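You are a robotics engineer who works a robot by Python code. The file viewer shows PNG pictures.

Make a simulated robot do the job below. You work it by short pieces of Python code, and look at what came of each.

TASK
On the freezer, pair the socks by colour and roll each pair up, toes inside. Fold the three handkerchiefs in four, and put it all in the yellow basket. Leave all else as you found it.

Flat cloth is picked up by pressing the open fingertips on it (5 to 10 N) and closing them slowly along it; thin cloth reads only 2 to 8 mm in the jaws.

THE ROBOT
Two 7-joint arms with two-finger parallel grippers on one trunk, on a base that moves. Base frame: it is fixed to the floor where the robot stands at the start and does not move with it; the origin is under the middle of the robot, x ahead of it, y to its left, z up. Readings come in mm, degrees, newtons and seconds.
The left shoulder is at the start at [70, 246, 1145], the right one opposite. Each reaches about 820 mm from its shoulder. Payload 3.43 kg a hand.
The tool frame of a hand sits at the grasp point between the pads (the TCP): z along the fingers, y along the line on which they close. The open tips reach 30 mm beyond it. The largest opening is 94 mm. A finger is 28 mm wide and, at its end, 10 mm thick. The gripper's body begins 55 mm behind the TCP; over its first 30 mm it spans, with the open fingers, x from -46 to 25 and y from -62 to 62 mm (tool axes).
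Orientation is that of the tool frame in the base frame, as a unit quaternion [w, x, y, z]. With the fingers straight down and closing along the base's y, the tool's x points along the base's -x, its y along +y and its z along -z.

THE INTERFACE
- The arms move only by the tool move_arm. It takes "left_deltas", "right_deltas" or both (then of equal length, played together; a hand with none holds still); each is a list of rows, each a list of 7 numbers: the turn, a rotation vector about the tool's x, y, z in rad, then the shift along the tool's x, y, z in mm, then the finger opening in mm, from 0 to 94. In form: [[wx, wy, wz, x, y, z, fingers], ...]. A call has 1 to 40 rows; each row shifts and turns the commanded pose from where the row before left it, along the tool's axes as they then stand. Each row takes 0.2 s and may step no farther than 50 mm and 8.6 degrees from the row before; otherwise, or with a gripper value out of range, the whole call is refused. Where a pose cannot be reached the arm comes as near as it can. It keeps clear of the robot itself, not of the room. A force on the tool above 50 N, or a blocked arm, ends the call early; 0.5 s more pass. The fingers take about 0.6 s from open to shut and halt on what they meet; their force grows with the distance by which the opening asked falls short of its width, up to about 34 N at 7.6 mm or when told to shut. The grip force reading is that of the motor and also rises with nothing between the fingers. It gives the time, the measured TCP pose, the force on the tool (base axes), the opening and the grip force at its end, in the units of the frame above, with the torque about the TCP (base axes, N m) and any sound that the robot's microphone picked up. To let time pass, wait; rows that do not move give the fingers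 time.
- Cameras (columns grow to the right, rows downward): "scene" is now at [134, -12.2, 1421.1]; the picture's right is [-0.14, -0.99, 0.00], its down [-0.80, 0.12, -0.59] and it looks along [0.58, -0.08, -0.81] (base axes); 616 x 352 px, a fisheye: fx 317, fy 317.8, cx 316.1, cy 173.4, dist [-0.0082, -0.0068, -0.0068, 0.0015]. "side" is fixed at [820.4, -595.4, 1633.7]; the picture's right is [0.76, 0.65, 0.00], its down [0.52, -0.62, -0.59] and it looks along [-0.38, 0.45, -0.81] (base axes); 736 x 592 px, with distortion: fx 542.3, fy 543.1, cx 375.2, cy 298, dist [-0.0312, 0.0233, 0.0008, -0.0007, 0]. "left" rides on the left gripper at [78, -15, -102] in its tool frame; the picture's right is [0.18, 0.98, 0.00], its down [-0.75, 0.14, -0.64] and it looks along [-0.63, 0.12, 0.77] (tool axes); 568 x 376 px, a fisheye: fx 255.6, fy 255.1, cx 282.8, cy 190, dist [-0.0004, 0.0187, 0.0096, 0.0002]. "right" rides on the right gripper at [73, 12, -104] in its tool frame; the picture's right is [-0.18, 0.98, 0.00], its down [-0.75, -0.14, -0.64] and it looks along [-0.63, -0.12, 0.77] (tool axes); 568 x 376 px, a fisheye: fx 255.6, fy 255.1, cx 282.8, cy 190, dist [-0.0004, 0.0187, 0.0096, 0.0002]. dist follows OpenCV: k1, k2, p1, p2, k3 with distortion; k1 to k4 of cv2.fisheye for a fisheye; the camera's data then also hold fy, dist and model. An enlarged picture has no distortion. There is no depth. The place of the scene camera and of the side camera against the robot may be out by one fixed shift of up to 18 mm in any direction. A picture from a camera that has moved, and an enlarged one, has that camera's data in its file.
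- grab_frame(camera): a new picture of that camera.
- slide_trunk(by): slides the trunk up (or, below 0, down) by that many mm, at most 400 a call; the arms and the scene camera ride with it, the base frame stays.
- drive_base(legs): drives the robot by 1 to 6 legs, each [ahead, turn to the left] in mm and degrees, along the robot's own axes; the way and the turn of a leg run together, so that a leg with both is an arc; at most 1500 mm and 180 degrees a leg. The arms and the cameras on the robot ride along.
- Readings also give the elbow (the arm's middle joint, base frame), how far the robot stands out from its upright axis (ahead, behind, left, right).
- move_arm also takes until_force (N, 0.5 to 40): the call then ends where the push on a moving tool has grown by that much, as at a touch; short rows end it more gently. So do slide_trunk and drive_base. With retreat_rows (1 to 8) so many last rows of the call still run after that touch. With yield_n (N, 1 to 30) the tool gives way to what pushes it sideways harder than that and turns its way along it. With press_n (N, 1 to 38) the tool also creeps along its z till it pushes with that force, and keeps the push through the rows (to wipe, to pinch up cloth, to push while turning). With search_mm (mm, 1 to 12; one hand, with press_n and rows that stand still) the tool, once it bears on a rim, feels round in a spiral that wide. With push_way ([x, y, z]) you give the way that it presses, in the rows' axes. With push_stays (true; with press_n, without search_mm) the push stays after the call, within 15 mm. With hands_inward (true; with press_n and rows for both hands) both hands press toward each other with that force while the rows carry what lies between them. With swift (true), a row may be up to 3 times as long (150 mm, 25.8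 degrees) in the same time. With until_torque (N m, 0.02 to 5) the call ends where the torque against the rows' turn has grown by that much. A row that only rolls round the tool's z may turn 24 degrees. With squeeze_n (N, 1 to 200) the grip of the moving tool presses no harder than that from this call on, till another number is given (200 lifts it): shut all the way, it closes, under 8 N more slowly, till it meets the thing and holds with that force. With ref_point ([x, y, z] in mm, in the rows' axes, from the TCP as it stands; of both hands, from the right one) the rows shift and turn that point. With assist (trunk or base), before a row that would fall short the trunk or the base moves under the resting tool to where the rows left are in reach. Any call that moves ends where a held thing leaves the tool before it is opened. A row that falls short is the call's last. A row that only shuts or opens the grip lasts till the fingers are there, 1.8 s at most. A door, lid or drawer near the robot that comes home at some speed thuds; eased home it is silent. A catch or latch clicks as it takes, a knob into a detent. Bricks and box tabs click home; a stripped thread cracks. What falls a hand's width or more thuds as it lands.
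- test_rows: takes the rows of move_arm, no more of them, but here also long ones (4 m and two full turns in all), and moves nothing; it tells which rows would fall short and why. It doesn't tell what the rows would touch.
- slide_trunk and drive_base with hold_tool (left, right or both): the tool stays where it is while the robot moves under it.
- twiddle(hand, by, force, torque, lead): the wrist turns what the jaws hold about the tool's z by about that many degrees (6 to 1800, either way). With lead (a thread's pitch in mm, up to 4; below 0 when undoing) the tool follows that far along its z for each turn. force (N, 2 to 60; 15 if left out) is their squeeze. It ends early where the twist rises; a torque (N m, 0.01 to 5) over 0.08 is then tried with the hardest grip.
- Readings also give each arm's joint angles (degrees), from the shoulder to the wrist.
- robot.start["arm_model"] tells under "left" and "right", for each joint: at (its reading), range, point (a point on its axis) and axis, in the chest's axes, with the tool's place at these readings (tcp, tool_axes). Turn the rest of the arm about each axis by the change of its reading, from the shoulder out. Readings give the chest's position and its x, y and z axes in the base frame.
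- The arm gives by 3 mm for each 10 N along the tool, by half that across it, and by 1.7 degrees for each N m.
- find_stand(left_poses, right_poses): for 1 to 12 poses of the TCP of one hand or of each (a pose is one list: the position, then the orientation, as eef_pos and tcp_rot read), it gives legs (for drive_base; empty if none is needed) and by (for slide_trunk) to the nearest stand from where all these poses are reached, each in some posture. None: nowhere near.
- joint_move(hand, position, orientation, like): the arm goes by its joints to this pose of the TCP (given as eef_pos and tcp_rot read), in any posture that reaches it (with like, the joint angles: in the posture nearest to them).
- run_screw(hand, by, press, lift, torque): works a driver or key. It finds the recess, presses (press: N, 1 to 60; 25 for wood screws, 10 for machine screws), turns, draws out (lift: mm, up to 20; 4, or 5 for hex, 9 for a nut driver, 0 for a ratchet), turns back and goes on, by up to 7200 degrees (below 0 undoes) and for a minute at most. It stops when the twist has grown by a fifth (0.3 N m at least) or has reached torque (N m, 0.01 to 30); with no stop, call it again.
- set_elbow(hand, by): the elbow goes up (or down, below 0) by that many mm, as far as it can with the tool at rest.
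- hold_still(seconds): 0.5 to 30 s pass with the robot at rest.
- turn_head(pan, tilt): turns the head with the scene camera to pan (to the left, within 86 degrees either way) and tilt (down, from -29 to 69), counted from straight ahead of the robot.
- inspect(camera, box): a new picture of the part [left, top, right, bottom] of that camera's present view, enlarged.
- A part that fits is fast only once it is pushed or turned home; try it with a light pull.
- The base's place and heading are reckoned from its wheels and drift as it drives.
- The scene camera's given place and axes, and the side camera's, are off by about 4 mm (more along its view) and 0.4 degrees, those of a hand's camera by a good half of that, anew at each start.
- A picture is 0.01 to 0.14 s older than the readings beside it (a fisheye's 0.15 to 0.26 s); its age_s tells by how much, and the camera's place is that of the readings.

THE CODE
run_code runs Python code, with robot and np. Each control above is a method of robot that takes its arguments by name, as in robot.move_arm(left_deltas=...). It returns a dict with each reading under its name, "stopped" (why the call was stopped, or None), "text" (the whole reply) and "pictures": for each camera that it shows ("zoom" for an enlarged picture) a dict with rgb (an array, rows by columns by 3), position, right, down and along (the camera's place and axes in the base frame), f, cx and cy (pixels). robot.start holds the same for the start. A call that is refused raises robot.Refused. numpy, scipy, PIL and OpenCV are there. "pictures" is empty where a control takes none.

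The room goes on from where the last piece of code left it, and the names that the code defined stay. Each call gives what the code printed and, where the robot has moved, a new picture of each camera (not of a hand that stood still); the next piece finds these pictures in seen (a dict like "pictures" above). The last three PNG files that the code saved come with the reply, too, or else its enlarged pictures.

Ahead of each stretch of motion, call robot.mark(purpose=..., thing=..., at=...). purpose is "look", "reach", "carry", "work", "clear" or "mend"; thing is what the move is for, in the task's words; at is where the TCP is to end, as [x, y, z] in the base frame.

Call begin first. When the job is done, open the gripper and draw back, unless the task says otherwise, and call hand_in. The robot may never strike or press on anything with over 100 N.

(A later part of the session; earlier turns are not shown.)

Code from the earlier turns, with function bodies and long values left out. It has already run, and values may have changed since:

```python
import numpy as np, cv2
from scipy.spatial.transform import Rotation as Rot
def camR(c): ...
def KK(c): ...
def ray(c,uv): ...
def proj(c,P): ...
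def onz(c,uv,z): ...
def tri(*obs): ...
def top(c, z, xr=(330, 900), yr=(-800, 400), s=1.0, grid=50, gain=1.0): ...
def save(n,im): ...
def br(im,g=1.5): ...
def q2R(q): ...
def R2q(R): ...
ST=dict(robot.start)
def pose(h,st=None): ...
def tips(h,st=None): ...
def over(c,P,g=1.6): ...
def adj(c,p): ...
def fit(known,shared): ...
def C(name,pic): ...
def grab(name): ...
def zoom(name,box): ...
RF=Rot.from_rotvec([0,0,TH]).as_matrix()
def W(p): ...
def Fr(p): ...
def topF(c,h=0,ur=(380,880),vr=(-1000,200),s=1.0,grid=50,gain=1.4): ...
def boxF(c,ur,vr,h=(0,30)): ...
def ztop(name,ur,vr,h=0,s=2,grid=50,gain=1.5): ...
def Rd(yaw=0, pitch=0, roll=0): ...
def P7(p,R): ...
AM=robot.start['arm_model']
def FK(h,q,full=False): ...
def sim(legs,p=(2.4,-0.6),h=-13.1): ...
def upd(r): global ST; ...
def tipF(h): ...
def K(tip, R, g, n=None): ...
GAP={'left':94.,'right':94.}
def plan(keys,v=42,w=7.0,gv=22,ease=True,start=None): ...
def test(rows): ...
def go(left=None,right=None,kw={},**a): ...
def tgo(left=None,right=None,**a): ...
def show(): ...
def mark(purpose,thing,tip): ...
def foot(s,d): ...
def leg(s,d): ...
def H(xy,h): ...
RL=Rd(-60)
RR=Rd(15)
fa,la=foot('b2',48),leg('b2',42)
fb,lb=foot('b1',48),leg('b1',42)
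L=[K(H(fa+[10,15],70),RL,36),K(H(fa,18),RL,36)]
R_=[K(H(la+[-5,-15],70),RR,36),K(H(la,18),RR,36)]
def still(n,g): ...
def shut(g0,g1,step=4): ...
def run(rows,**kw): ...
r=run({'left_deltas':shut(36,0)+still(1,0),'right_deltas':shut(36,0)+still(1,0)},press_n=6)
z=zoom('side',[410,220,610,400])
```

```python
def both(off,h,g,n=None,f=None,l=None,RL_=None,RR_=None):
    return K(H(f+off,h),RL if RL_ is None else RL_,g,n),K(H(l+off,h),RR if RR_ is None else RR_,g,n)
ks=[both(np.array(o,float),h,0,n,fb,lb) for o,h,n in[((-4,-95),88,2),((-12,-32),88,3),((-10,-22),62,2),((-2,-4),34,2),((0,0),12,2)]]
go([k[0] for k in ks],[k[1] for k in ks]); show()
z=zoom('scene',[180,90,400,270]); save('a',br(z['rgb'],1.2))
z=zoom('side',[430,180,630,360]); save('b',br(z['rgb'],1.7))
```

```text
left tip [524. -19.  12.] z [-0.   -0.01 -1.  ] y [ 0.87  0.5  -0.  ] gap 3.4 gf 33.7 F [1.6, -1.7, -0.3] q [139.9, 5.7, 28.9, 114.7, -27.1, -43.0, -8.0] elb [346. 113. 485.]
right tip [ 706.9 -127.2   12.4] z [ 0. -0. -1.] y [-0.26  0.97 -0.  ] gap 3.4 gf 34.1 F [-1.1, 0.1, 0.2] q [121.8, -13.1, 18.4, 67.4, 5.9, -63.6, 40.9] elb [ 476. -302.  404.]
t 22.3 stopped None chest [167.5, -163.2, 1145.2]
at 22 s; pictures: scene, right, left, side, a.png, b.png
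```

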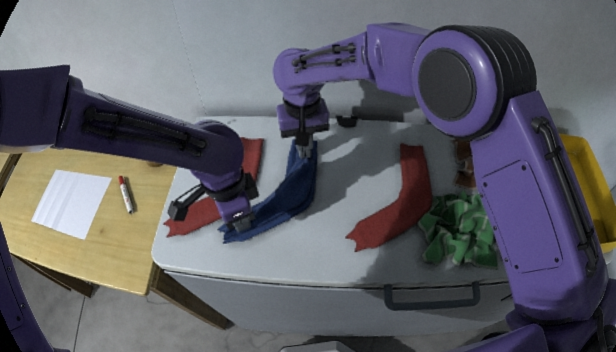

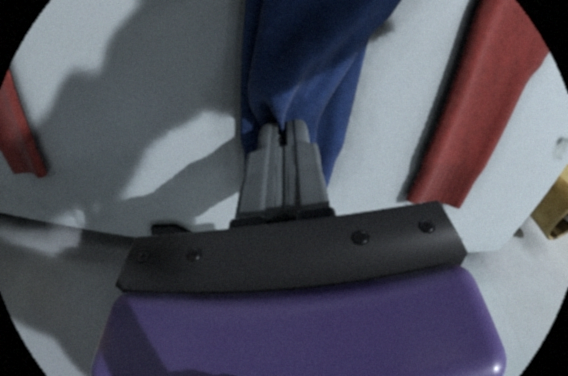

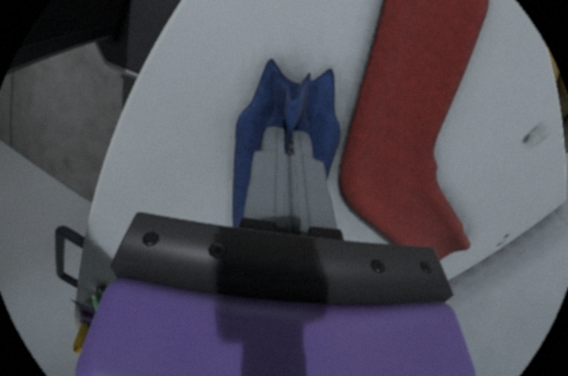

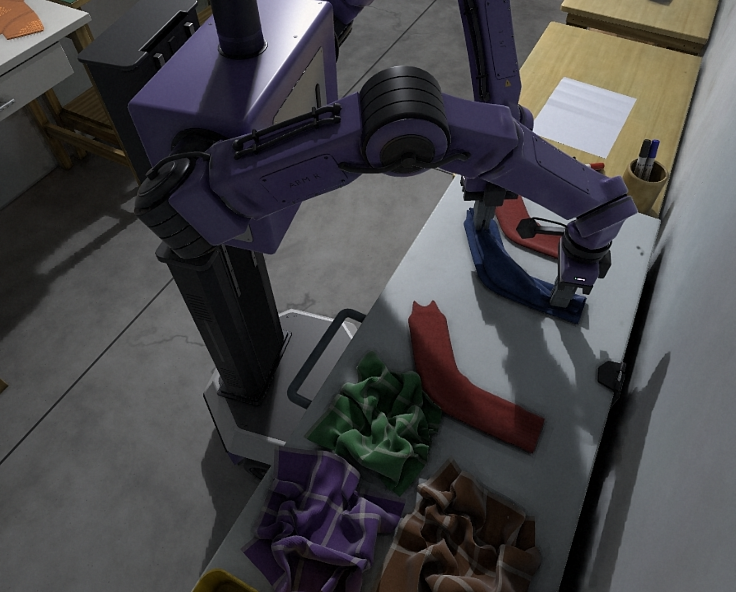

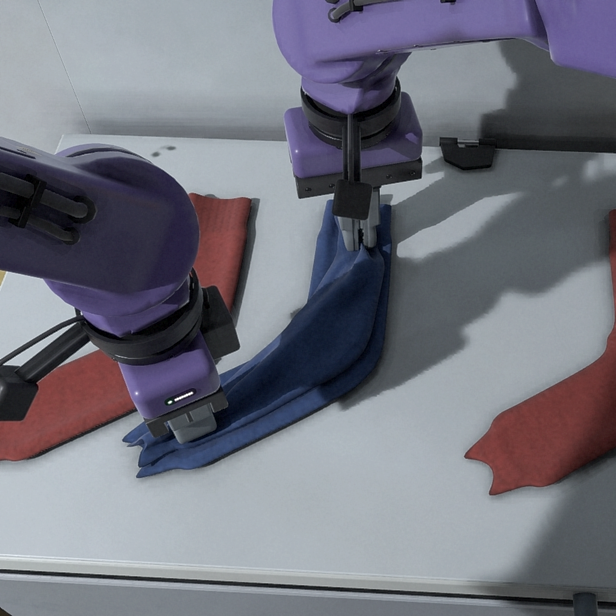

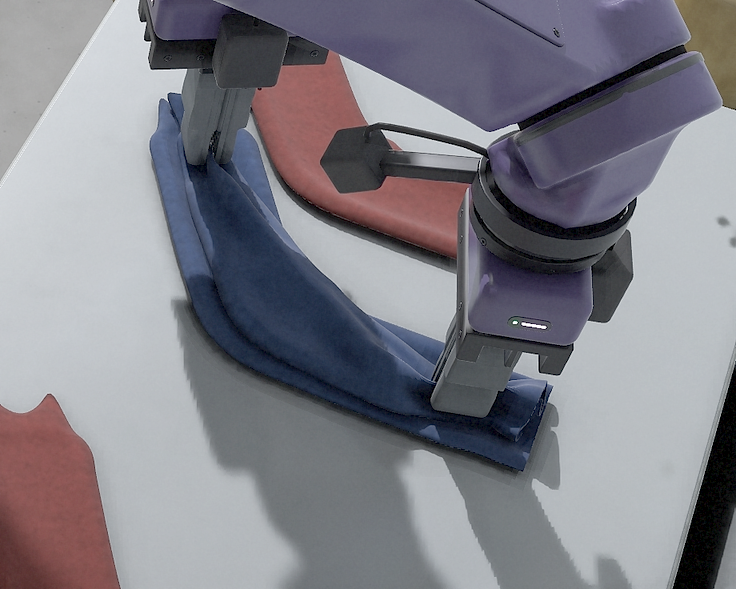

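```python
mark('clear','blue socks',H(lb,70))
z0=np.zeros(2)
ks=[both(z0,7,3,1,fb,lb),both(z0,6.5,38,5,fb,lb),both(z0,7,38,1,fb,lb),both(z0,40,38,2,fb,lb),both(np.array([0,-40.]),75,38,2,fb,lb)]
go([k[0] for k in ks],[k[1] for k in ks]); show()
z=zoom('scene',[180,90,400,270]); save('a',br(z['rgb'],1.2))
z=zoom('side',[430,180,630,360]); save('b',br(z['rgb'],1.7))
```

```text
left tip [524.2 -58.1  74.3] z [-0.  0. -1.] y [0.86 0.5  0.  ] gap 37.5 gf 0.0 F [0.5, -0.9, -0.7] q [146.4, 5.2, 36.5, 113.0, -18.6, -54.1, -3.1] elb [322. 102. 508.]
right tip [ 707.4 -165.5   74.2] z [ 0.    0.01 -1.  ] y [-0.25  0.97  0.  ] gap 38.2 gf 0.2 F [-0.4, -0.2, 0.2] q [132.2, -7.1, 19.0, 75.8, 7.2, -66.6, 38.8] elb [ 460. -335.  451.]
t 25.9 stopped None chest [167.6, -162.4, 1144.9]
at 26 s; pictures: scene, right, left, side, a.png, b.png
```

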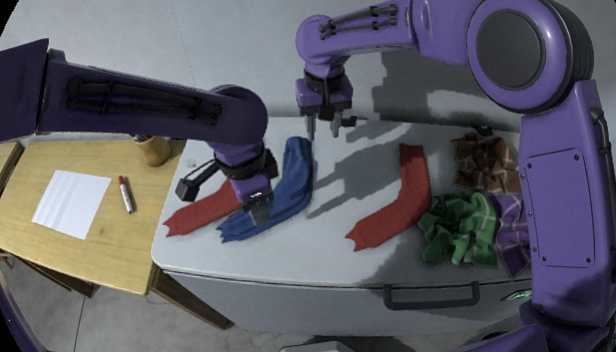

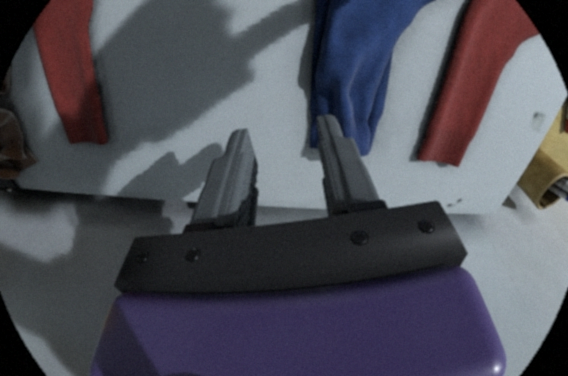

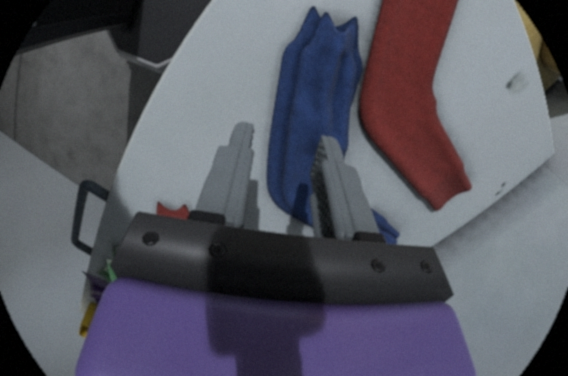

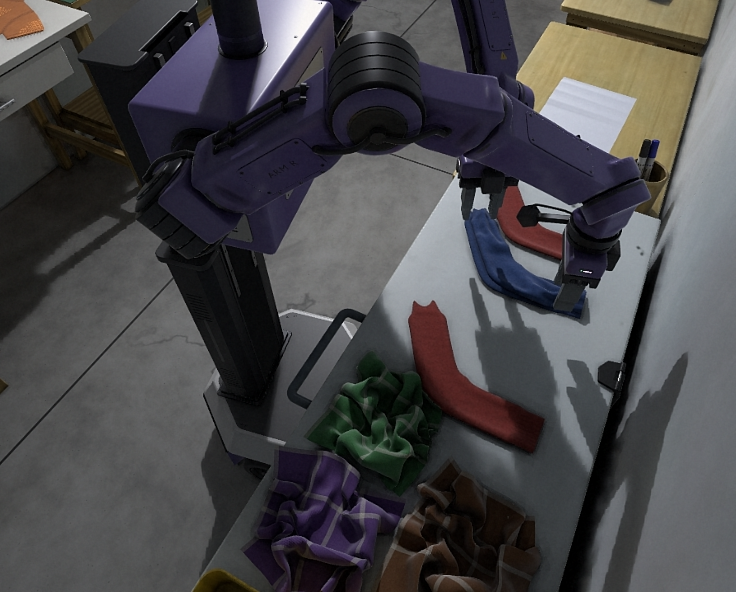

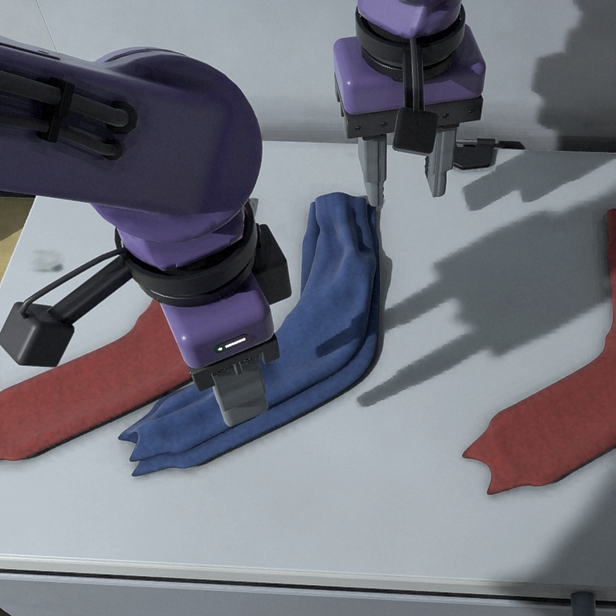

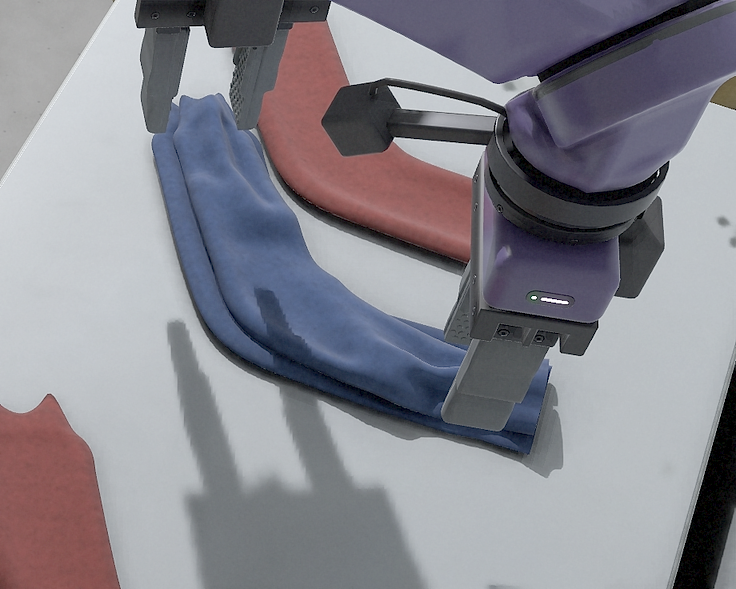

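```python
RR=Rd(22,6)
fa,la=foot('r1',46),leg('r1',50); fb,lb=foot('r2',46),leg('r2',50)
L=[K(H(fa+[0,-25],55),RL,26),K(H(fa,22),RL,26,1.5),K(H(fa,4),RL,26,1.5)];R_=[K(H(la+[0,-25],55),RR,26),K(H(la,23),RR,26),K(H(la,5),RR,26)]
tgo(L,R_)
ks=[both(np.array(o,float),h,0,n,fb,lb) for o,h,n in[((-4,300),95,2),((-12,-25),88,3),((0,0),12,2)]]
tgo(L+[k[0] for k in ks],R_+[k[1] for k in ks])
```

```text
8 rows: every row is in reach
23 rows: every row is in reach
at 26 s; pictures: scene, side
```

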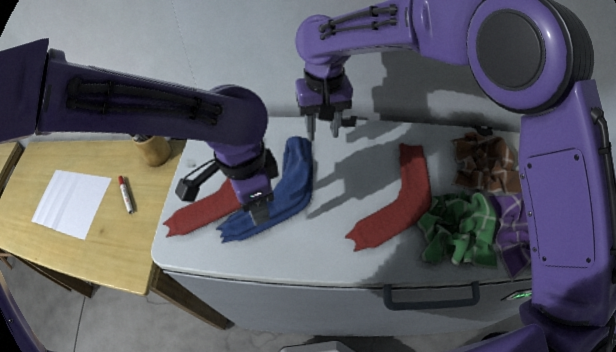

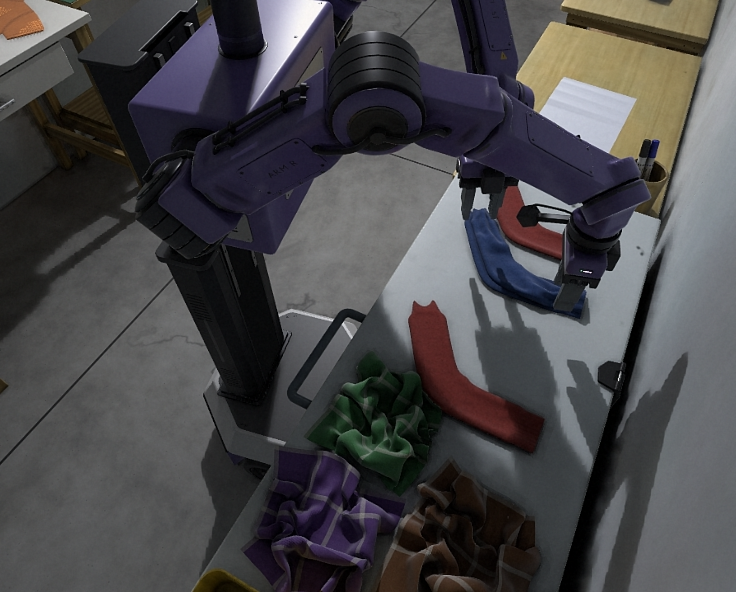

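```python
mark('reach','red sock',H(la,0))
go(L,R_); show()
r=run({'left_deltas':still(3,26)+shut(26,0)+still(1,0),'right_deltas':still(3,26)+shut(26,0)+still(1,0)},press_n=7); show()
if ST['left_finger_gap']>1.5 and ST['right_finger_gap']>1.5:
    mark('carry','red sock',H(lb,10))
    go([K(H(fa+[0,-2],45),RL,0,2),K(H(fa+[0,-20],95),RL,0,2)],[K(H(la+[0,-2],45),RR,0,2),K(H(la+[0,-20],95),RR,0,2)]); show()
z=zoom('side',[450,150,650,330]); save('b',br(z['rgb'],1.7))
```

```text
left tip [524.3 107.9   4.2] z [ 0.  0. -1.] y [0.87 0.5  0.  ] gap 25.8 gf 0.0 F [0.4, -1.2, -0.7] q [141.0, 22.2, 16.6, 115.6, -35.9, -45.0, -19.4] elb [316. 196. 473.]
right tip [698.3  -2.7   4.8] z [ 0.09  0.04 -0.99] y [-0.37  0.93 -0.  ] gap 25.8 gf 0.0 F [1.0, 0.3, 1.2] q [104.7, -18.7, 39.4, 43.2, -19.1, -74.7, 55.8] elb [ 482. -264.  326.]
t 28.2 stopped None chest [167.4, -163.1, 1144.8]
left tip [523.7 106.7   2.2] z [ 0.01 -0.   -1.  ] y [0.87 0.5  0.  ] gap 3.0 gf 34.0 F [1.6, -2.2, 6.2] q [140.6, 22.2, 16.5, 115.7, -36.4, -44.1, -20.0] elb [317. 197. 472.]
right tip [697.6  -2.5   4.3] z [ 0.09  0.04 -0.99] y [-0.37  0.93  0.  ] gap 3.0 gf 34.2 F [0.7, 0.9, 6.8] q [104.5, -18.8, 39.2, 43.0, -18.9, -74.5, 55.6] elb [ 481. -263.  325.]
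t 32.0 stopped None chest [166.2, -164.0, 1144.8]
left tip [524.5  88.4  91.7] z [-0. -0. -1.] y [ 0.87  0.5  -0.  ] gap 3.0 gf 34.1 F [0.9, -1.3, -1.1] q [152.9, 23.2, 20.5, 116.6, -23.3, -58.9, -18.5] elb [272. 190. 508.]
right tip [700.  -21.6  92.1] z [ 0.1   0.03 -0.99] y [-0.38  0.93 -0.  ] gap 2.9 gf 33.7 F [0.0, 0.4, 0.2] q [117.1, -13.8, 42.2, 51.2, -13.4, -80.6, 56.7] elb [ 477. -288.  386.]
t 33.6 stopped None chest [167.6, -162.5, 1144.7]
at 34 s; pictures: scene, right, left, side, b.png
```

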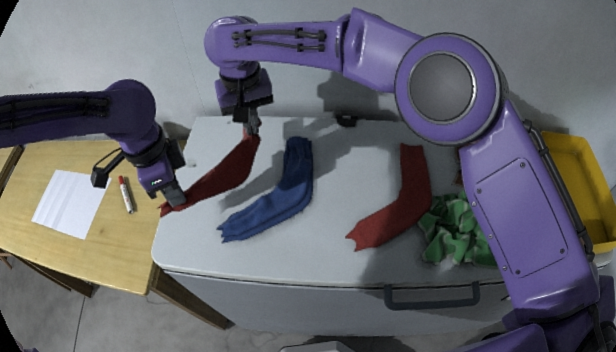

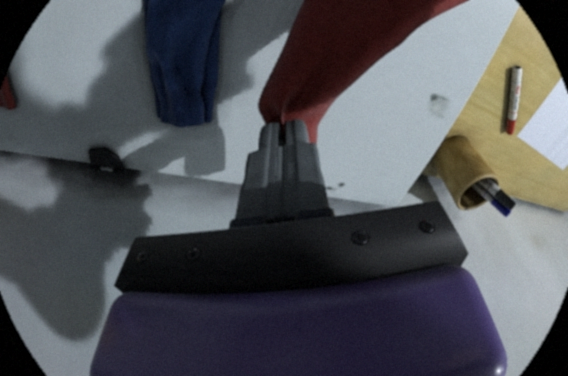

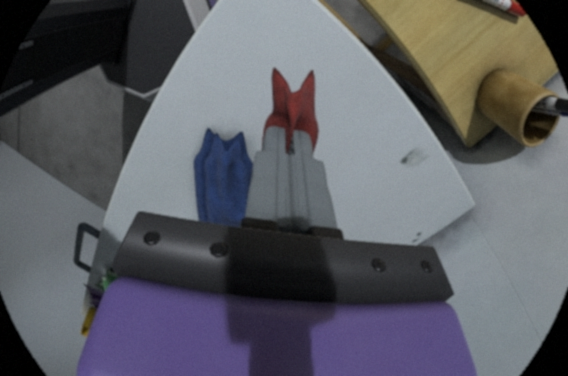

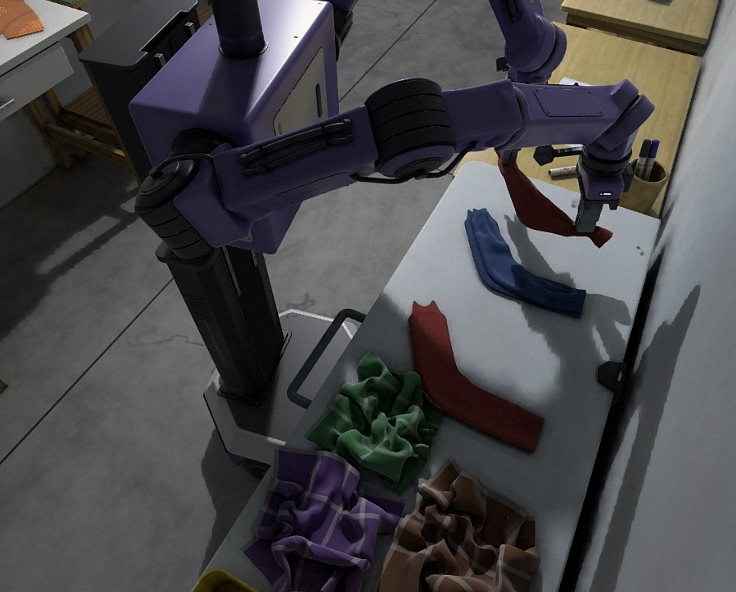

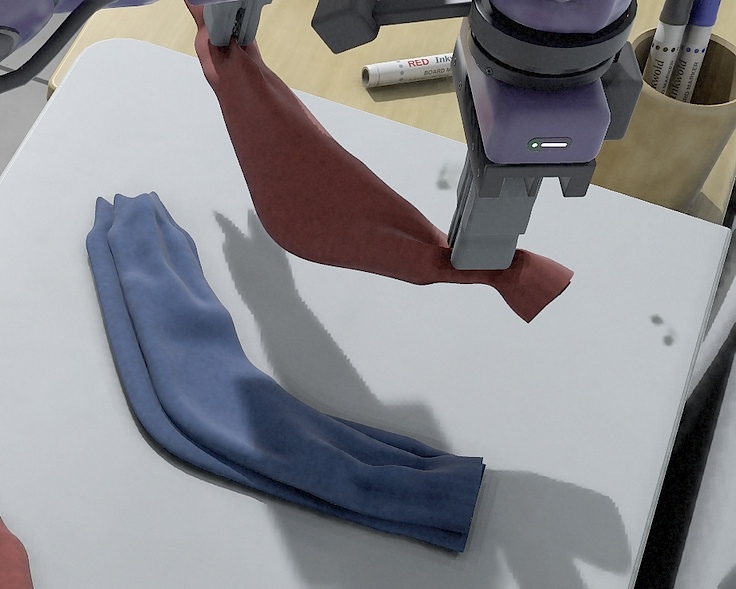

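```python
ks=[both(np.array(o,float),h,0,n,fb,lb) for o,h,n in[((0,300),106,2),((-12,15),102,5),((-14,-24),85,2),((-13,-24),62,2),((-3,-6),34,2),((0,0),12,2)]]
go([k[0] for k in ks],[k[1] for k in ks]); show()
z=zoom('scene',[300,110,480,280]); save('a',br(z['rgb'],1.2))
z=zoom('side',[380,280,580,470]); save('b',br(z['rgb'],1.7))
```

```text
left tip [ 523.8 -264.9    9.8] z [-0.    0.01 -1.  ] y [ 0.87  0.5  -0.  ] gap 3.0 gf 33.9 F [1.1, -1.8, -0.2] q [107.7, -11.1, 67.1, 85.2, -46.3, -79.0, 39.4] elb [427.  31. 353.]
right tip [ 698.5 -374.9   11.9] z [ 0.1   0.04 -0.99] y [-0.37  0.93  0.  ] gap 3.0 gf 33.5 F [0.0, -0.6, 0.5] q [134.4, 37.3, 21.2, 102.4, -45.1, -53.6, 37.2] elb [ 461. -551.  426.]
t 38.8 stopped None chest [167.6, -163.1, 1144.8]
at 39 s; pictures: scene, right, left, side, a.png, b.png
```

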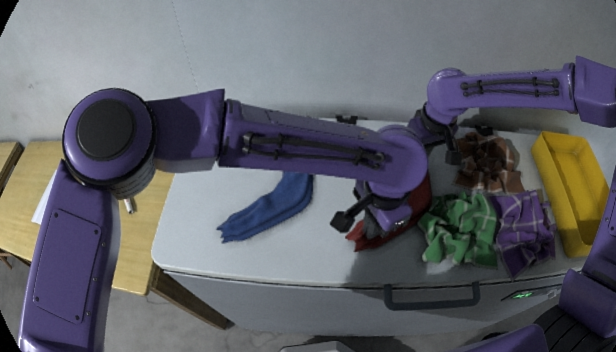

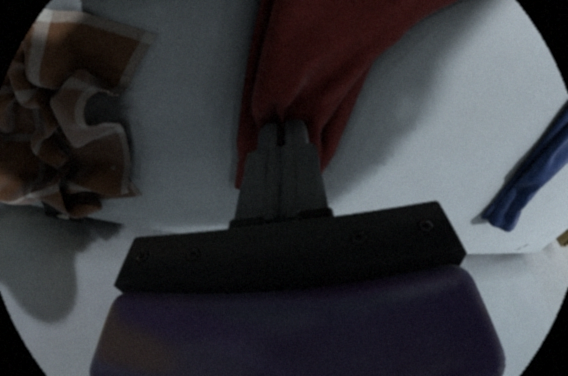

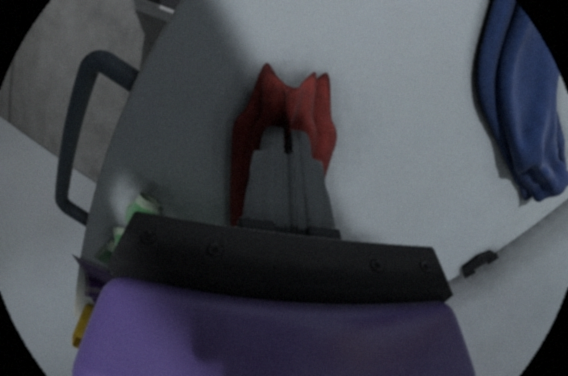

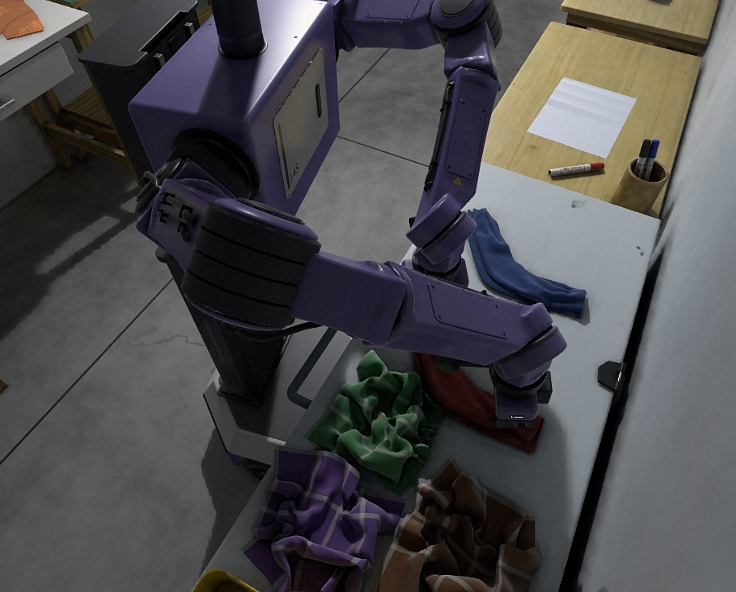

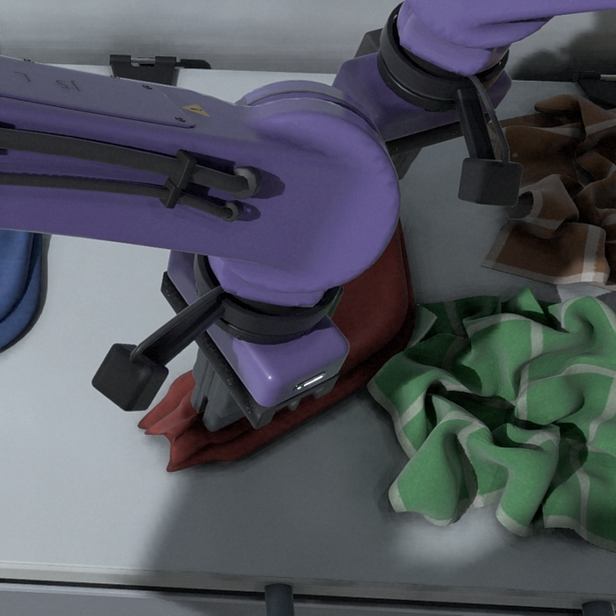

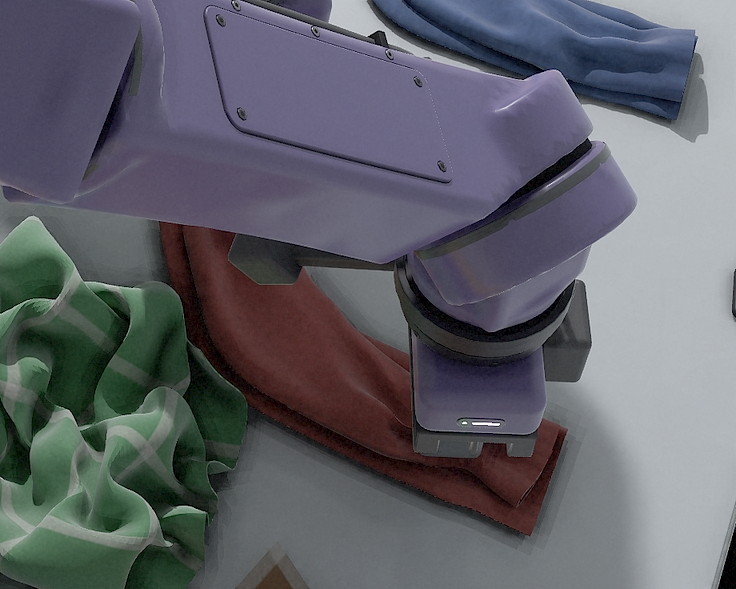

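```python
def chest():
    A=np.array(ST['chest axes'],float).T; return np.array(ST['chest position'],float),A
def IK(h,p,R,q0,it=60):
    c,A=chest();pt=A.T@(p-c);Rt=A.T@R;q=np.array(q0,float);rg=np.array(AM[h]['range'])
    for _ in range(it):
        P,Rr,pp,ax=FK(h,q,True)
        e=np.r_[(pt-P)/300,Rot.from_matrix(Rt@Rr.T).as_rotvec()]
        if np.linalg.norm(e)<2e-3: break
        J=np.r_[np.cross(ax,P-pp).T/300,ax.T]
        wgt=np.where((q-rg[:,0]<3)|(rg[:,1]-q<3),0.02,1.0)
        dq=np.degrees((wgt[:,None]*J.T)@np.linalg.solve((J*wgt)@J.T+1e-3*np.eye(6),e))
        q=np.clip(q+dq*min(1,15/np.abs(dq).max()),rg[:,0],rg[:,1])
    return q,np.linalg.norm(e),Fr(c+A@pp[3])
def track(h,keys,q0=None,start=None,verbose=True):
    q=np.array(q0 if q0 is not None else ST[h+'_joint angles'],float);p,R=pose(h) if start is None else (start['p'],start['R'])
    for k in keys:
        rv=Rot.from_matrix(R.T@k['R']).as_rotvec();n=int(max(2,np.linalg.norm(k['p']-p)/40,np.linalg.norm(rv)/0.2));em=0
        for f in np.arange(1,n+1)/n:
            q,e,el=IK(h,p+(k['p']-p)*f,R@Rot.from_rotvec(rv*f).as_matrix(),q);em=max(em,e)
        p,R=k['p'],k['R']
        if verbose: print(h,Fr(p+30*R[:,2]).round(),q.round(),'err',round(em,3),'elb',el.round())
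    return q
def Rax(psi,dip,spin):
    # tool z at azimuth psi (lid axes), dipped below level; spin 0: camera side (tool x) up
    z=np.array([np.cos(np.radians(psi))*np.cos(np.radians(dip)),np.sin(np.radians(psi))*np.cos(np.radians(dip)),-np.sin(np.radians(dip))])
    x=np.array([0,0,1.])-z*z[2];x/=np.linalg.norm(x)
    return RF@np.stack([x,np.cross(z,x),z],1)@Rot.from_euler('z',spin,degrees=True).as_matrix()
for psi in(-90,-65,-40):
  for tip in[(600,-200,170)]:
    print('psi',psi)
    for s in(0,180):
        ks=[K((540,-120,130),Rax(psi,70,180),40)]
        ks+=[K((560,-120,150),Rax(psi,45,s if s==180 else 90),40),K(tip,Rax(psi,35,s),40),K(tip,Rax(psi,0,s),40)]
        track('left',ks)
```

```text
psi -90
left [ 540. -120.  130.] [107.  34.  82. 109. -44. -81.  -6.] err 0.0 elb [363. 240. 351.]
left [ 560. -120.  150.] [111.  43.  71. 108. -25. -57.  50.] err 0.0 elb [328. 274. 353.]
left [ 600. -200.  170.] [118.  25.  59.  97.   4. -46. 114.] err 0.002 elb [371. 204. 396.]
left [ 600. -200.  170.] [ 83.  35.  82.  95.  19. -49.  85.] err 0.001 elb [365. 248. 243.]
left [ 540. -120.  130.] [107.  34.  82. 109. -44. -81.  -6.] err 0.0 elb [363. 240. 351.]
left [ 560. -120.  150.] [ 92.  45.  92. 108. -38. -68. -27.] err 0.0 elb [333. 282. 290.]
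left [ 600. -200.  170.] [ 88.  31.  95.  97. -37. -60. -32.] err 0.0 elb [380. 233. 273.]
left [ 600. -200.  170.] [ 56.  32. 114.  95. -19. -55. -67.] err 0.001 elb [340. 231. 147.]
psi -65
left [ 540. -120.  130.] [115.  34.  75. 116. -52. -71.  21.] err 0.0 elb [350. 241. 383.]
left [ 560. -120.  150.] [123.  46.  61. 123. -55. -35.  86.] err 0.0 elb [299. 282. 387.]
left [ 600. -200.  170.] [129.  27.  53. 115. -25. -11. 145.] err 0.0 elb [342. 208. 436.]
left [ 600. -200.  170.] [ 59.  43. 104. 116. -45.  -8. 116.] err 0.0 elb [310. 271. 166.]
left [ 540. -120.  130.] [115.  34.  75. 116. -52. -71.  21.] err 0.0 elb [350. 241. 383.]
left [ 560. -120.  150.] [104.  50.  80. 123. -65. -48.   6.] err 0.0 elb [306. 298. 324.]
left [ 600. -200.  170.] [100.  37.  82. 115. -75. -35.  10.] err 0.0 elb [358. 254. 320.]
left [ 600. -200.  170.] [ 50.  41. 114. 116. -67. -14. -43.] err 0.002 elb [299. 260. 135.]
psi -40
left [ 540. -120.  130.] [126.  30.  67. 120. -58. -65.  51.] err 0.0 elb [340. 219. 426.]
left [ 560. -120.  150.] [136.  38.  53. 133. -99. -33. 156.] err 0.001 elb [295. 250. 442.]
left [ 600. -200.  170.] [   3.  -23.  147.  125. -144. -118.  172.] err 0.517 elb [209. -60.  21.]
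left [ 600. -200.  170.] [  -1.    1.  146.  129. -140.  -47.  171.] err 0.22 elb [170.  51. -10.]
left [ 540. -120.  130.] [126.  30.  67. 120. -58. -65.  51.] err 0.0 elb [340. 219. 426.]
left [ 560. -120.  150.] [123.  44.  64. 133. -97. -44.  63.] err 0.001 elb [305. 274. 394.]
left [ 600. -200.  170.] [ 116.   30.   70.  124. -117.  -44.   82.] err 0.0 elb [362. 223. 387.]
left [ 600. -200.  170.] [  22.   26.  129.  129. -164.  -36.   37.] err 0.001 elb [243. 185.  36.]
at 39 s; pictures: none, as the robot has not moved
```

```python
def longrows(h,keys):
    p,R=pose(h);rows=[]
    for k in keys:
        if 'spin' in k:
            n=int(np.ceil(abs(k['spin'])/24))
            for i in range(n):
                rows.append([0,0,float(np.radians(k['spin']/n)),0,0,0,k['g']]);R=R@Rot.from_euler('z',k['spin']/n,degrees=True).as_matrix()
            continue
        rows.append([float(x) for x in Rot.from_matrix(R.T@k['R']).as_rotvec()]+[float(x) for x in R.T@(k['p']-p)]+[k['g']]);p,R=k['p'],k['R']
    return rows
for psi,dip,tip in[(-65,25,(570,-230,120)),(-55,25,(570,-230,120)),(-55,35,(570,-230,120)),(-55,25,(600,-260,120))]:
    ks=[K((520,-120,130),Rax(psi,70,180),40),K((520,-140,130),Rax(psi,50,90),40),K(tip,Rax(psi,45,0),40),K(tip,Rax(psi,dip,0),40),dict(spin=480,g=40)]
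    print(psi,dip,tip,robot.test_rows(left_deltas=longrows('left',ks))['text'])
    ks=[K((520,-120,130),Rax(psi,70,180),40),K(tip,Rax(psi,45,180),40),K(tip,Rax(psi,dip,180),40),dict(spin=-480,g=40)]
    print('   180:',robot.test_rows(left_deltas=longrows('left',ks))['text'])
track('right',[K((720,-375,60),Rd(90),30),K((720,-375,5),Rd(90),30),K((640,-350,200),Rd(105),30),K((600,-330,340),Rd(115),30),K((620,-380,350),Rd(115,25),30)])
```

```text
-65 25 (570, -230, 120) left hand would fall short: row 20, 21, 22, 23, 24 (row 20: the arm would meet the robot's body; short by 0.0 mm and 24.0 degrees; another posture of the arm reaches the last pose; with assist the robot looks for a place from which the rows are in reach)
   180: left hand would fall short: row 20, 21, 22, 23 (row 20: joint 3, 7 at its end (1 is at the shoulder); short by 1.0 mm and 4.0 degrees; another posture of the arm reaches the last pose; with assist the robot looks for a place from which the rows are in reach)
-55 25 (570, -230, 120) left hand would fall short: row 19, 20, 21, 22, 23, 24 (row 19: the arm would meet the robot's body; short by 0.0 mm and 7.0 degrees; another posture of the arm reaches the last pose; with assist the robot looks for a place from which the rows are in reach)
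   180: left hand would fall short: row 20, 21, 22, 23 (row 20: joint 3, 7 at its end (1 is at the shoulder); short by 0.0 mm and 6.0 degrees; another posture of the arm reaches the last pose; with assist the robot looks for a place from which the rows are in reach)
-55 35 (570, -230, 120) left hand would fall short: row 20, 21, 22, 23, 24 (row 20: the arm would meet the robot's body; short by 0.0 mm and 12.0 degrees; another posture of the arm reaches the last pose; with assist the robot looks for a place from which the rows are in reach)
   180: left hand would fall short: row 20, 21, 22, 23 (row 20: the arm would meet the robot's body; short by 0.0 mm and 4.0 degrees; another posture of the arm reaches the last pose; with assist the robot looks for a place from which the rows are in reach)
-55 25 (600, -260, 120) left hand would fall short: row 19, 20, 21, 22, 23, 24 (row 19: the arm would meet the robot's body; short by 0.0 mm and 6.0 degrees; another posture of the arm reaches the last pose; with assist the robot looks for a place from which the rows are in reach)
   180: left hand would fall short: row 11, 12, 13, 14, 15, 16, 17, 18 (row 11: the arm would meet the robot's body; short by 0.0 mm and 24.0 degrees; another posture of the arm reaches the last pose; with assist the robot looks for a place from which the rows are in reach)
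right [ 720. -375.   60.] [126.  43.  39.  91. -40. -80. -25.] err 0.0 elb [ 470. -567.  394.]
right [ 720. -375.    5.] [120.  42.  39.  91. -45. -73. -26.] err 0.0 elb [ 483. -562.  372.]
right [ 640. -350.  200.] [148.  47.  42. 105. -25. -99. -23.] err 0.0 elb [ 411. -594.  447.]
right [ 600. -330.  340.] [ 160.   40.   47.   96.   -1. -120.  -24.] err 0.0 elb [ 375. -570.  495.]
right [ 620. -380.  350.] [ 156.   53.   45.   86.   12. -125.  -32.] err 0.0 elb [ 381. -621.  444.]
at 39 s; pictures: scene, side
```

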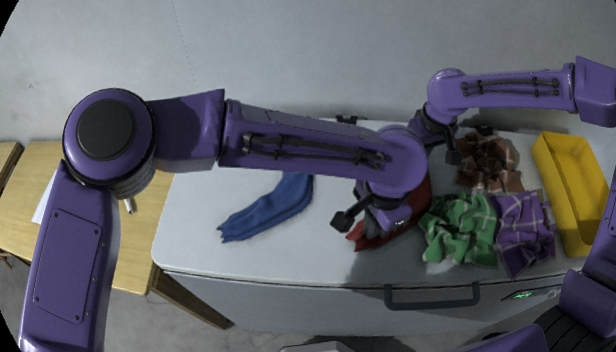

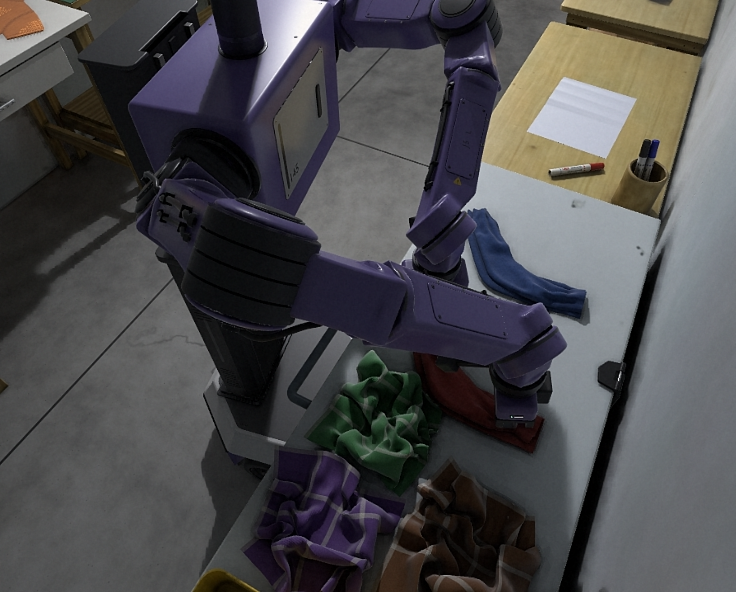

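```python
mark('clear','red socks',H(lb,50))
L=[K(H(fb,5.5),RL,2,1),K(H(fb,5.5),RL,28,4),K(H(fb,7),RL,28,1),K(H(fb+[0,4],45),RL,30,2),K((505,-170,85),Rax(-62,72,180),45),K((510,-150,90),Rax(-63,55,180),60)]
R_=[K(H(lb,7.5),RR,2,1),K(H(lb,7.5),RR,28,4),K(H(lb,9),RR,28,1),K(H(lb,45),RR,30,2),K((712,-375,55),Rd(60,2),30),K((720,-375,40),Rd(90),30)]
rows=plan({'left':L,'right':R_}); t=robot.test_rows(**rows)['text']; print(t)
if 'every row' in t:
    run(rows); show()
    z=zoom('scene',[300,110,480,280]); save('a',br(z['rgb'],1.3))
    z=zoom('side',[380,280,580,470]); save('b',br(z['rgb'],1.7))
```

```text
every row is in reach
left tip [ 509.9 -150.3   90.3] z [ 0.26 -0.51 -0.82] y [0.89 0.45 0.  ] gap 60.4 gf 0.0 F [0.9, -0.8, -0.3] q [107.5, 41.1, 72.2, 130.0, -80.8, -50.2, 30.3] elb [338. 269. 343.]
right tip [ 719.9 -375.4   40.5] z [ 0. -0. -1.] y [-1. -0. -0.] gap 30.4 gf 0.0 F [3.2, -0.8, 0.7] q [124.5, 42.9, 38.4, 91.5, -42.0, -77.0, -25.7] elb [ 474. -566.  388.]
t 43.6 stopped None chest [167.5, -163.0, 1145.3]
at 44 s; pictures: scene, right, left, side, a.png, b.png
```

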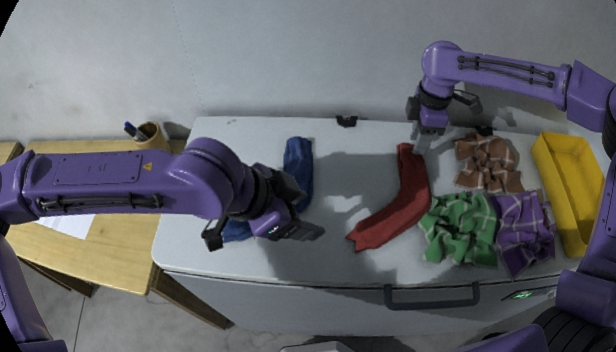

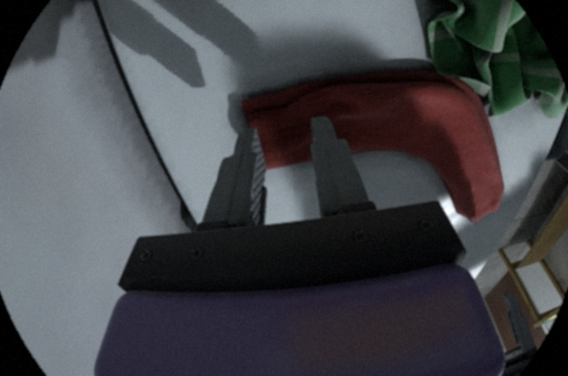

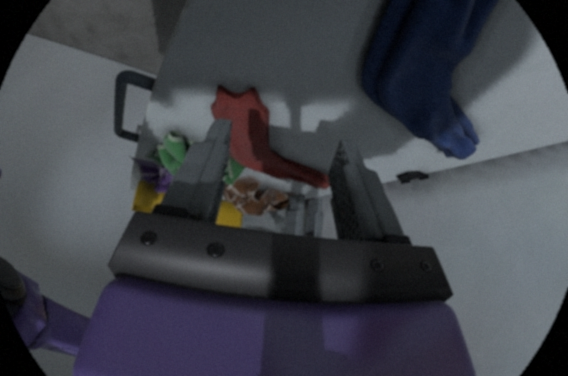

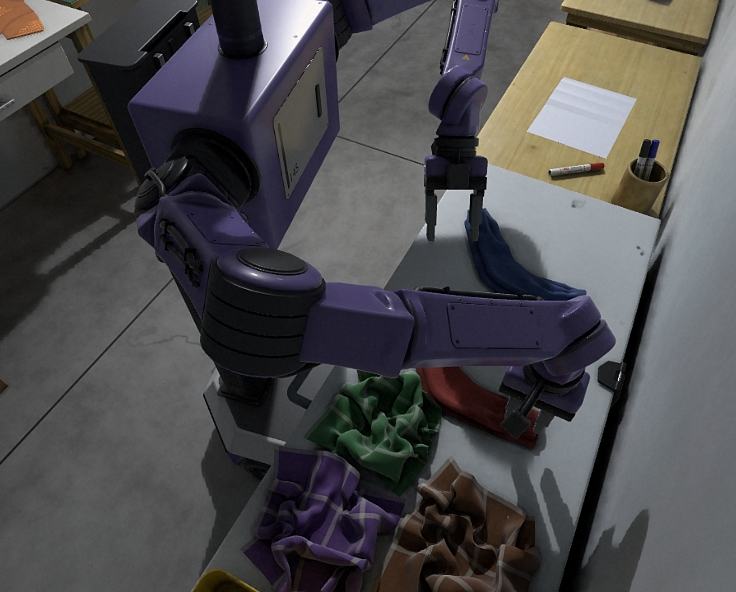

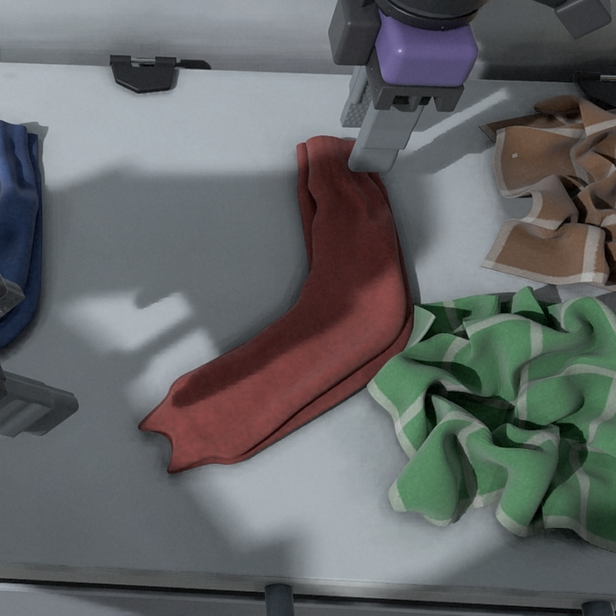

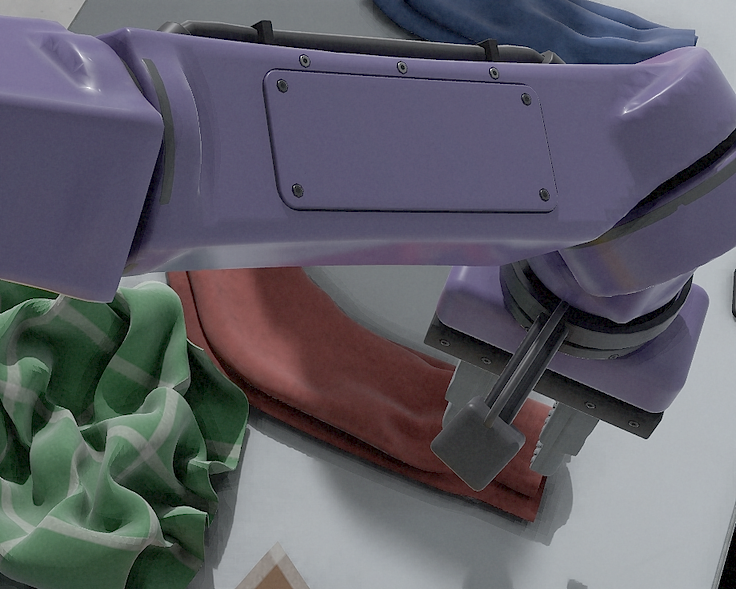

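```python
mark('reach','red socks',(718,-371,0))
go(right=[K((718,-371,6),Rd(90),38,2)]); 
r=run({'right_deltas':still(3,38)+shut(38,0)+still(1,0)},press_n=8); show()
mark('work','red socks',(600,-330,340))
go(right=[K((712,-371,35),Rd(90),0,2),K((680,-368,95),Rd(93),0,2)]); show()
z=zoom('scene',[320,90,500,260]); save('a',br(z['rgb'],1.3))
z=zoom('side',[400,300,600,490]); save('b',br(z['rgb'],1.7))
```

```text
left tip [ 508.5 -150.2   90.1] z [ 0.26 -0.51 -0.82] y [0.89 0.45 0.01] gap 60.4 gf 0.1 F [0.6, -0.6, 0.1] q [107.5, 41.1, 72.1, 130.1, -80.9, -50.1, 30.4] elb [337. 269. 342.]
right tip [ 718.  -370.1    5.6] z [ 0.  0. -1.] y [-1.  0.  0.] gap 7.2 gf 19.1 F [5.0, -1.4, 8.9] q [120.0, 41.7, 38.4, 90.8, -45.2, -72.3, -25.9] elb [ 484. -558.  374.]
t 49.8 stopped None chest [166.6, -163.1, 1145.1]
left tip [ 509.4 -150.2   89.6] z [ 0.26 -0.51 -0.82] y [0.89 0.45 0.  ] gap 60.4 gf 0.0 F [1.0, -0.5, -0.6] q [107.6, 41.2, 72.2, 130.1, -80.7, -50.2, 30.3] elb [337. 269. 342.]
right tip [ 680.4 -368.5   91.4] z [-0.01  0.   -1.  ] y [-1.   -0.05  0.01] gap 7.0 gf 18.5 F [3.9, -1.1, 0.3] q [134.9, 46.7, 37.6, 101.4, -38.8, -83.3, -21.6] elb [ 446. -586.  412.]
t 51.3 stopped None chest [167.8, -163.0, 1144.2]
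at 52 s; pictures: scene, right, side, a.png, b.png
```

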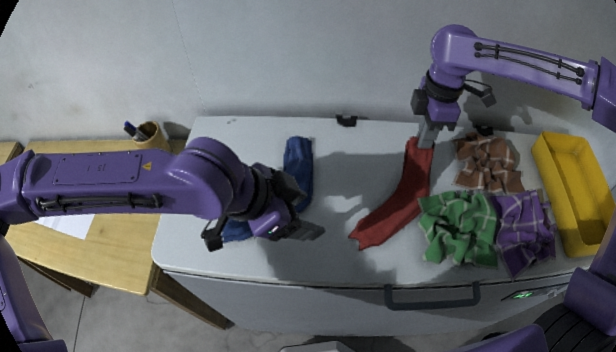

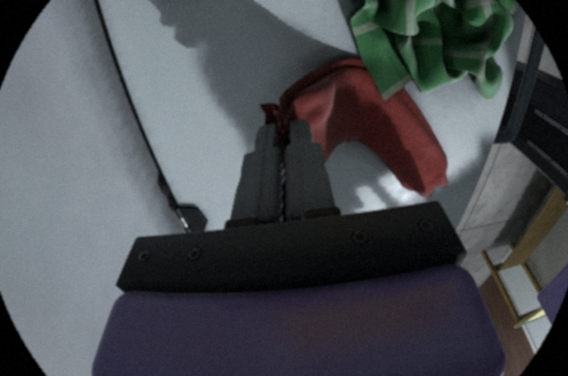

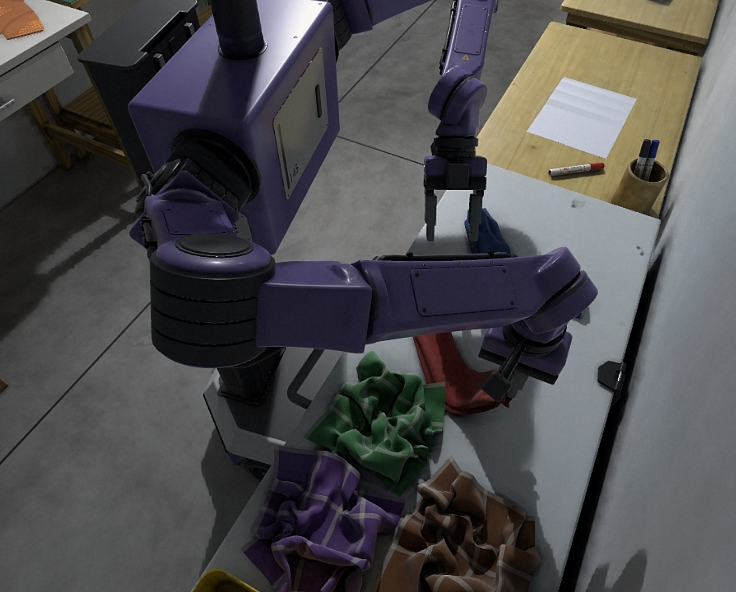

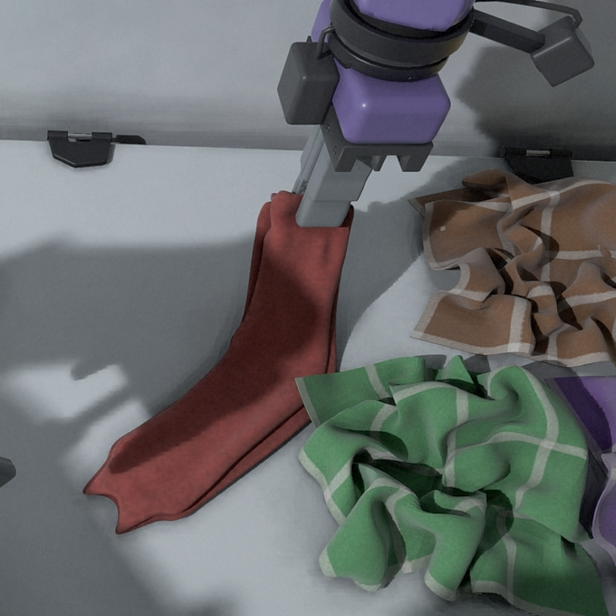

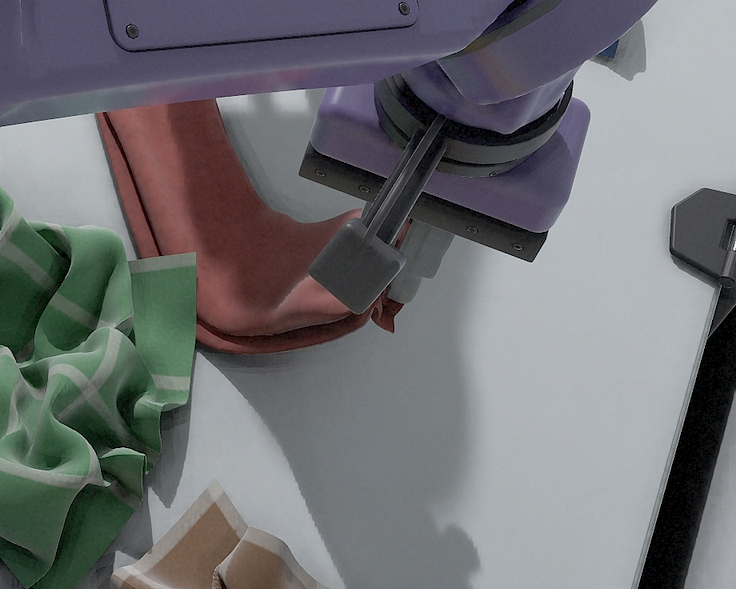

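```python
R_=[K((625,-340,190),Rd(100),0),K((590,-315,275),Rd(110),0),K((605,-325,350),Rd(115),0,4)]
rows=plan({'left':None,'right':R_},v=35); t=robot.test_rows(**rows)['text']; print(t)
if 'every row' in t:
    run(rows); show()
    z=zoom('scene',[290,20,530,260]); save('a',br(z['rgb'],1.3))
    z=zoom('side',[330,220,600,490]); save('b',br(z['rgb'],1.7))
    zl=zoom('left',[130,20,430,260]); save('c',br(zl['rgb'],1.5))
```

```text
every row is in reach
left tip [ 509.2 -150.5   89.6] z [ 0.26 -0.51 -0.82] y [0.89 0.45 0.  ] gap 60.4 gf 0.0 F [1.2, -0.7, 0.0] q [107.4, 41.1, 72.1, 130.1, -81.0, -50.1, 30.4] elb [337. 269. 343.]
right tip [ 603.6 -324.4  349.9] z [ 0. -0. -1.] y [-0.9  -0.43  0.  ] gap 6.9 gf 18.6 F [4.1, -1.0, 0.3] q [157.3, 39.2, 50.5, 93.3, 0.2, -123.8, -20.9] elb [ 383. -565.  494.]
t 54.5 stopped None chest [167.6, -163.3, 1145.5]
at 55 s; pictures: scene, right, side, a.png, b.png, c.png
```

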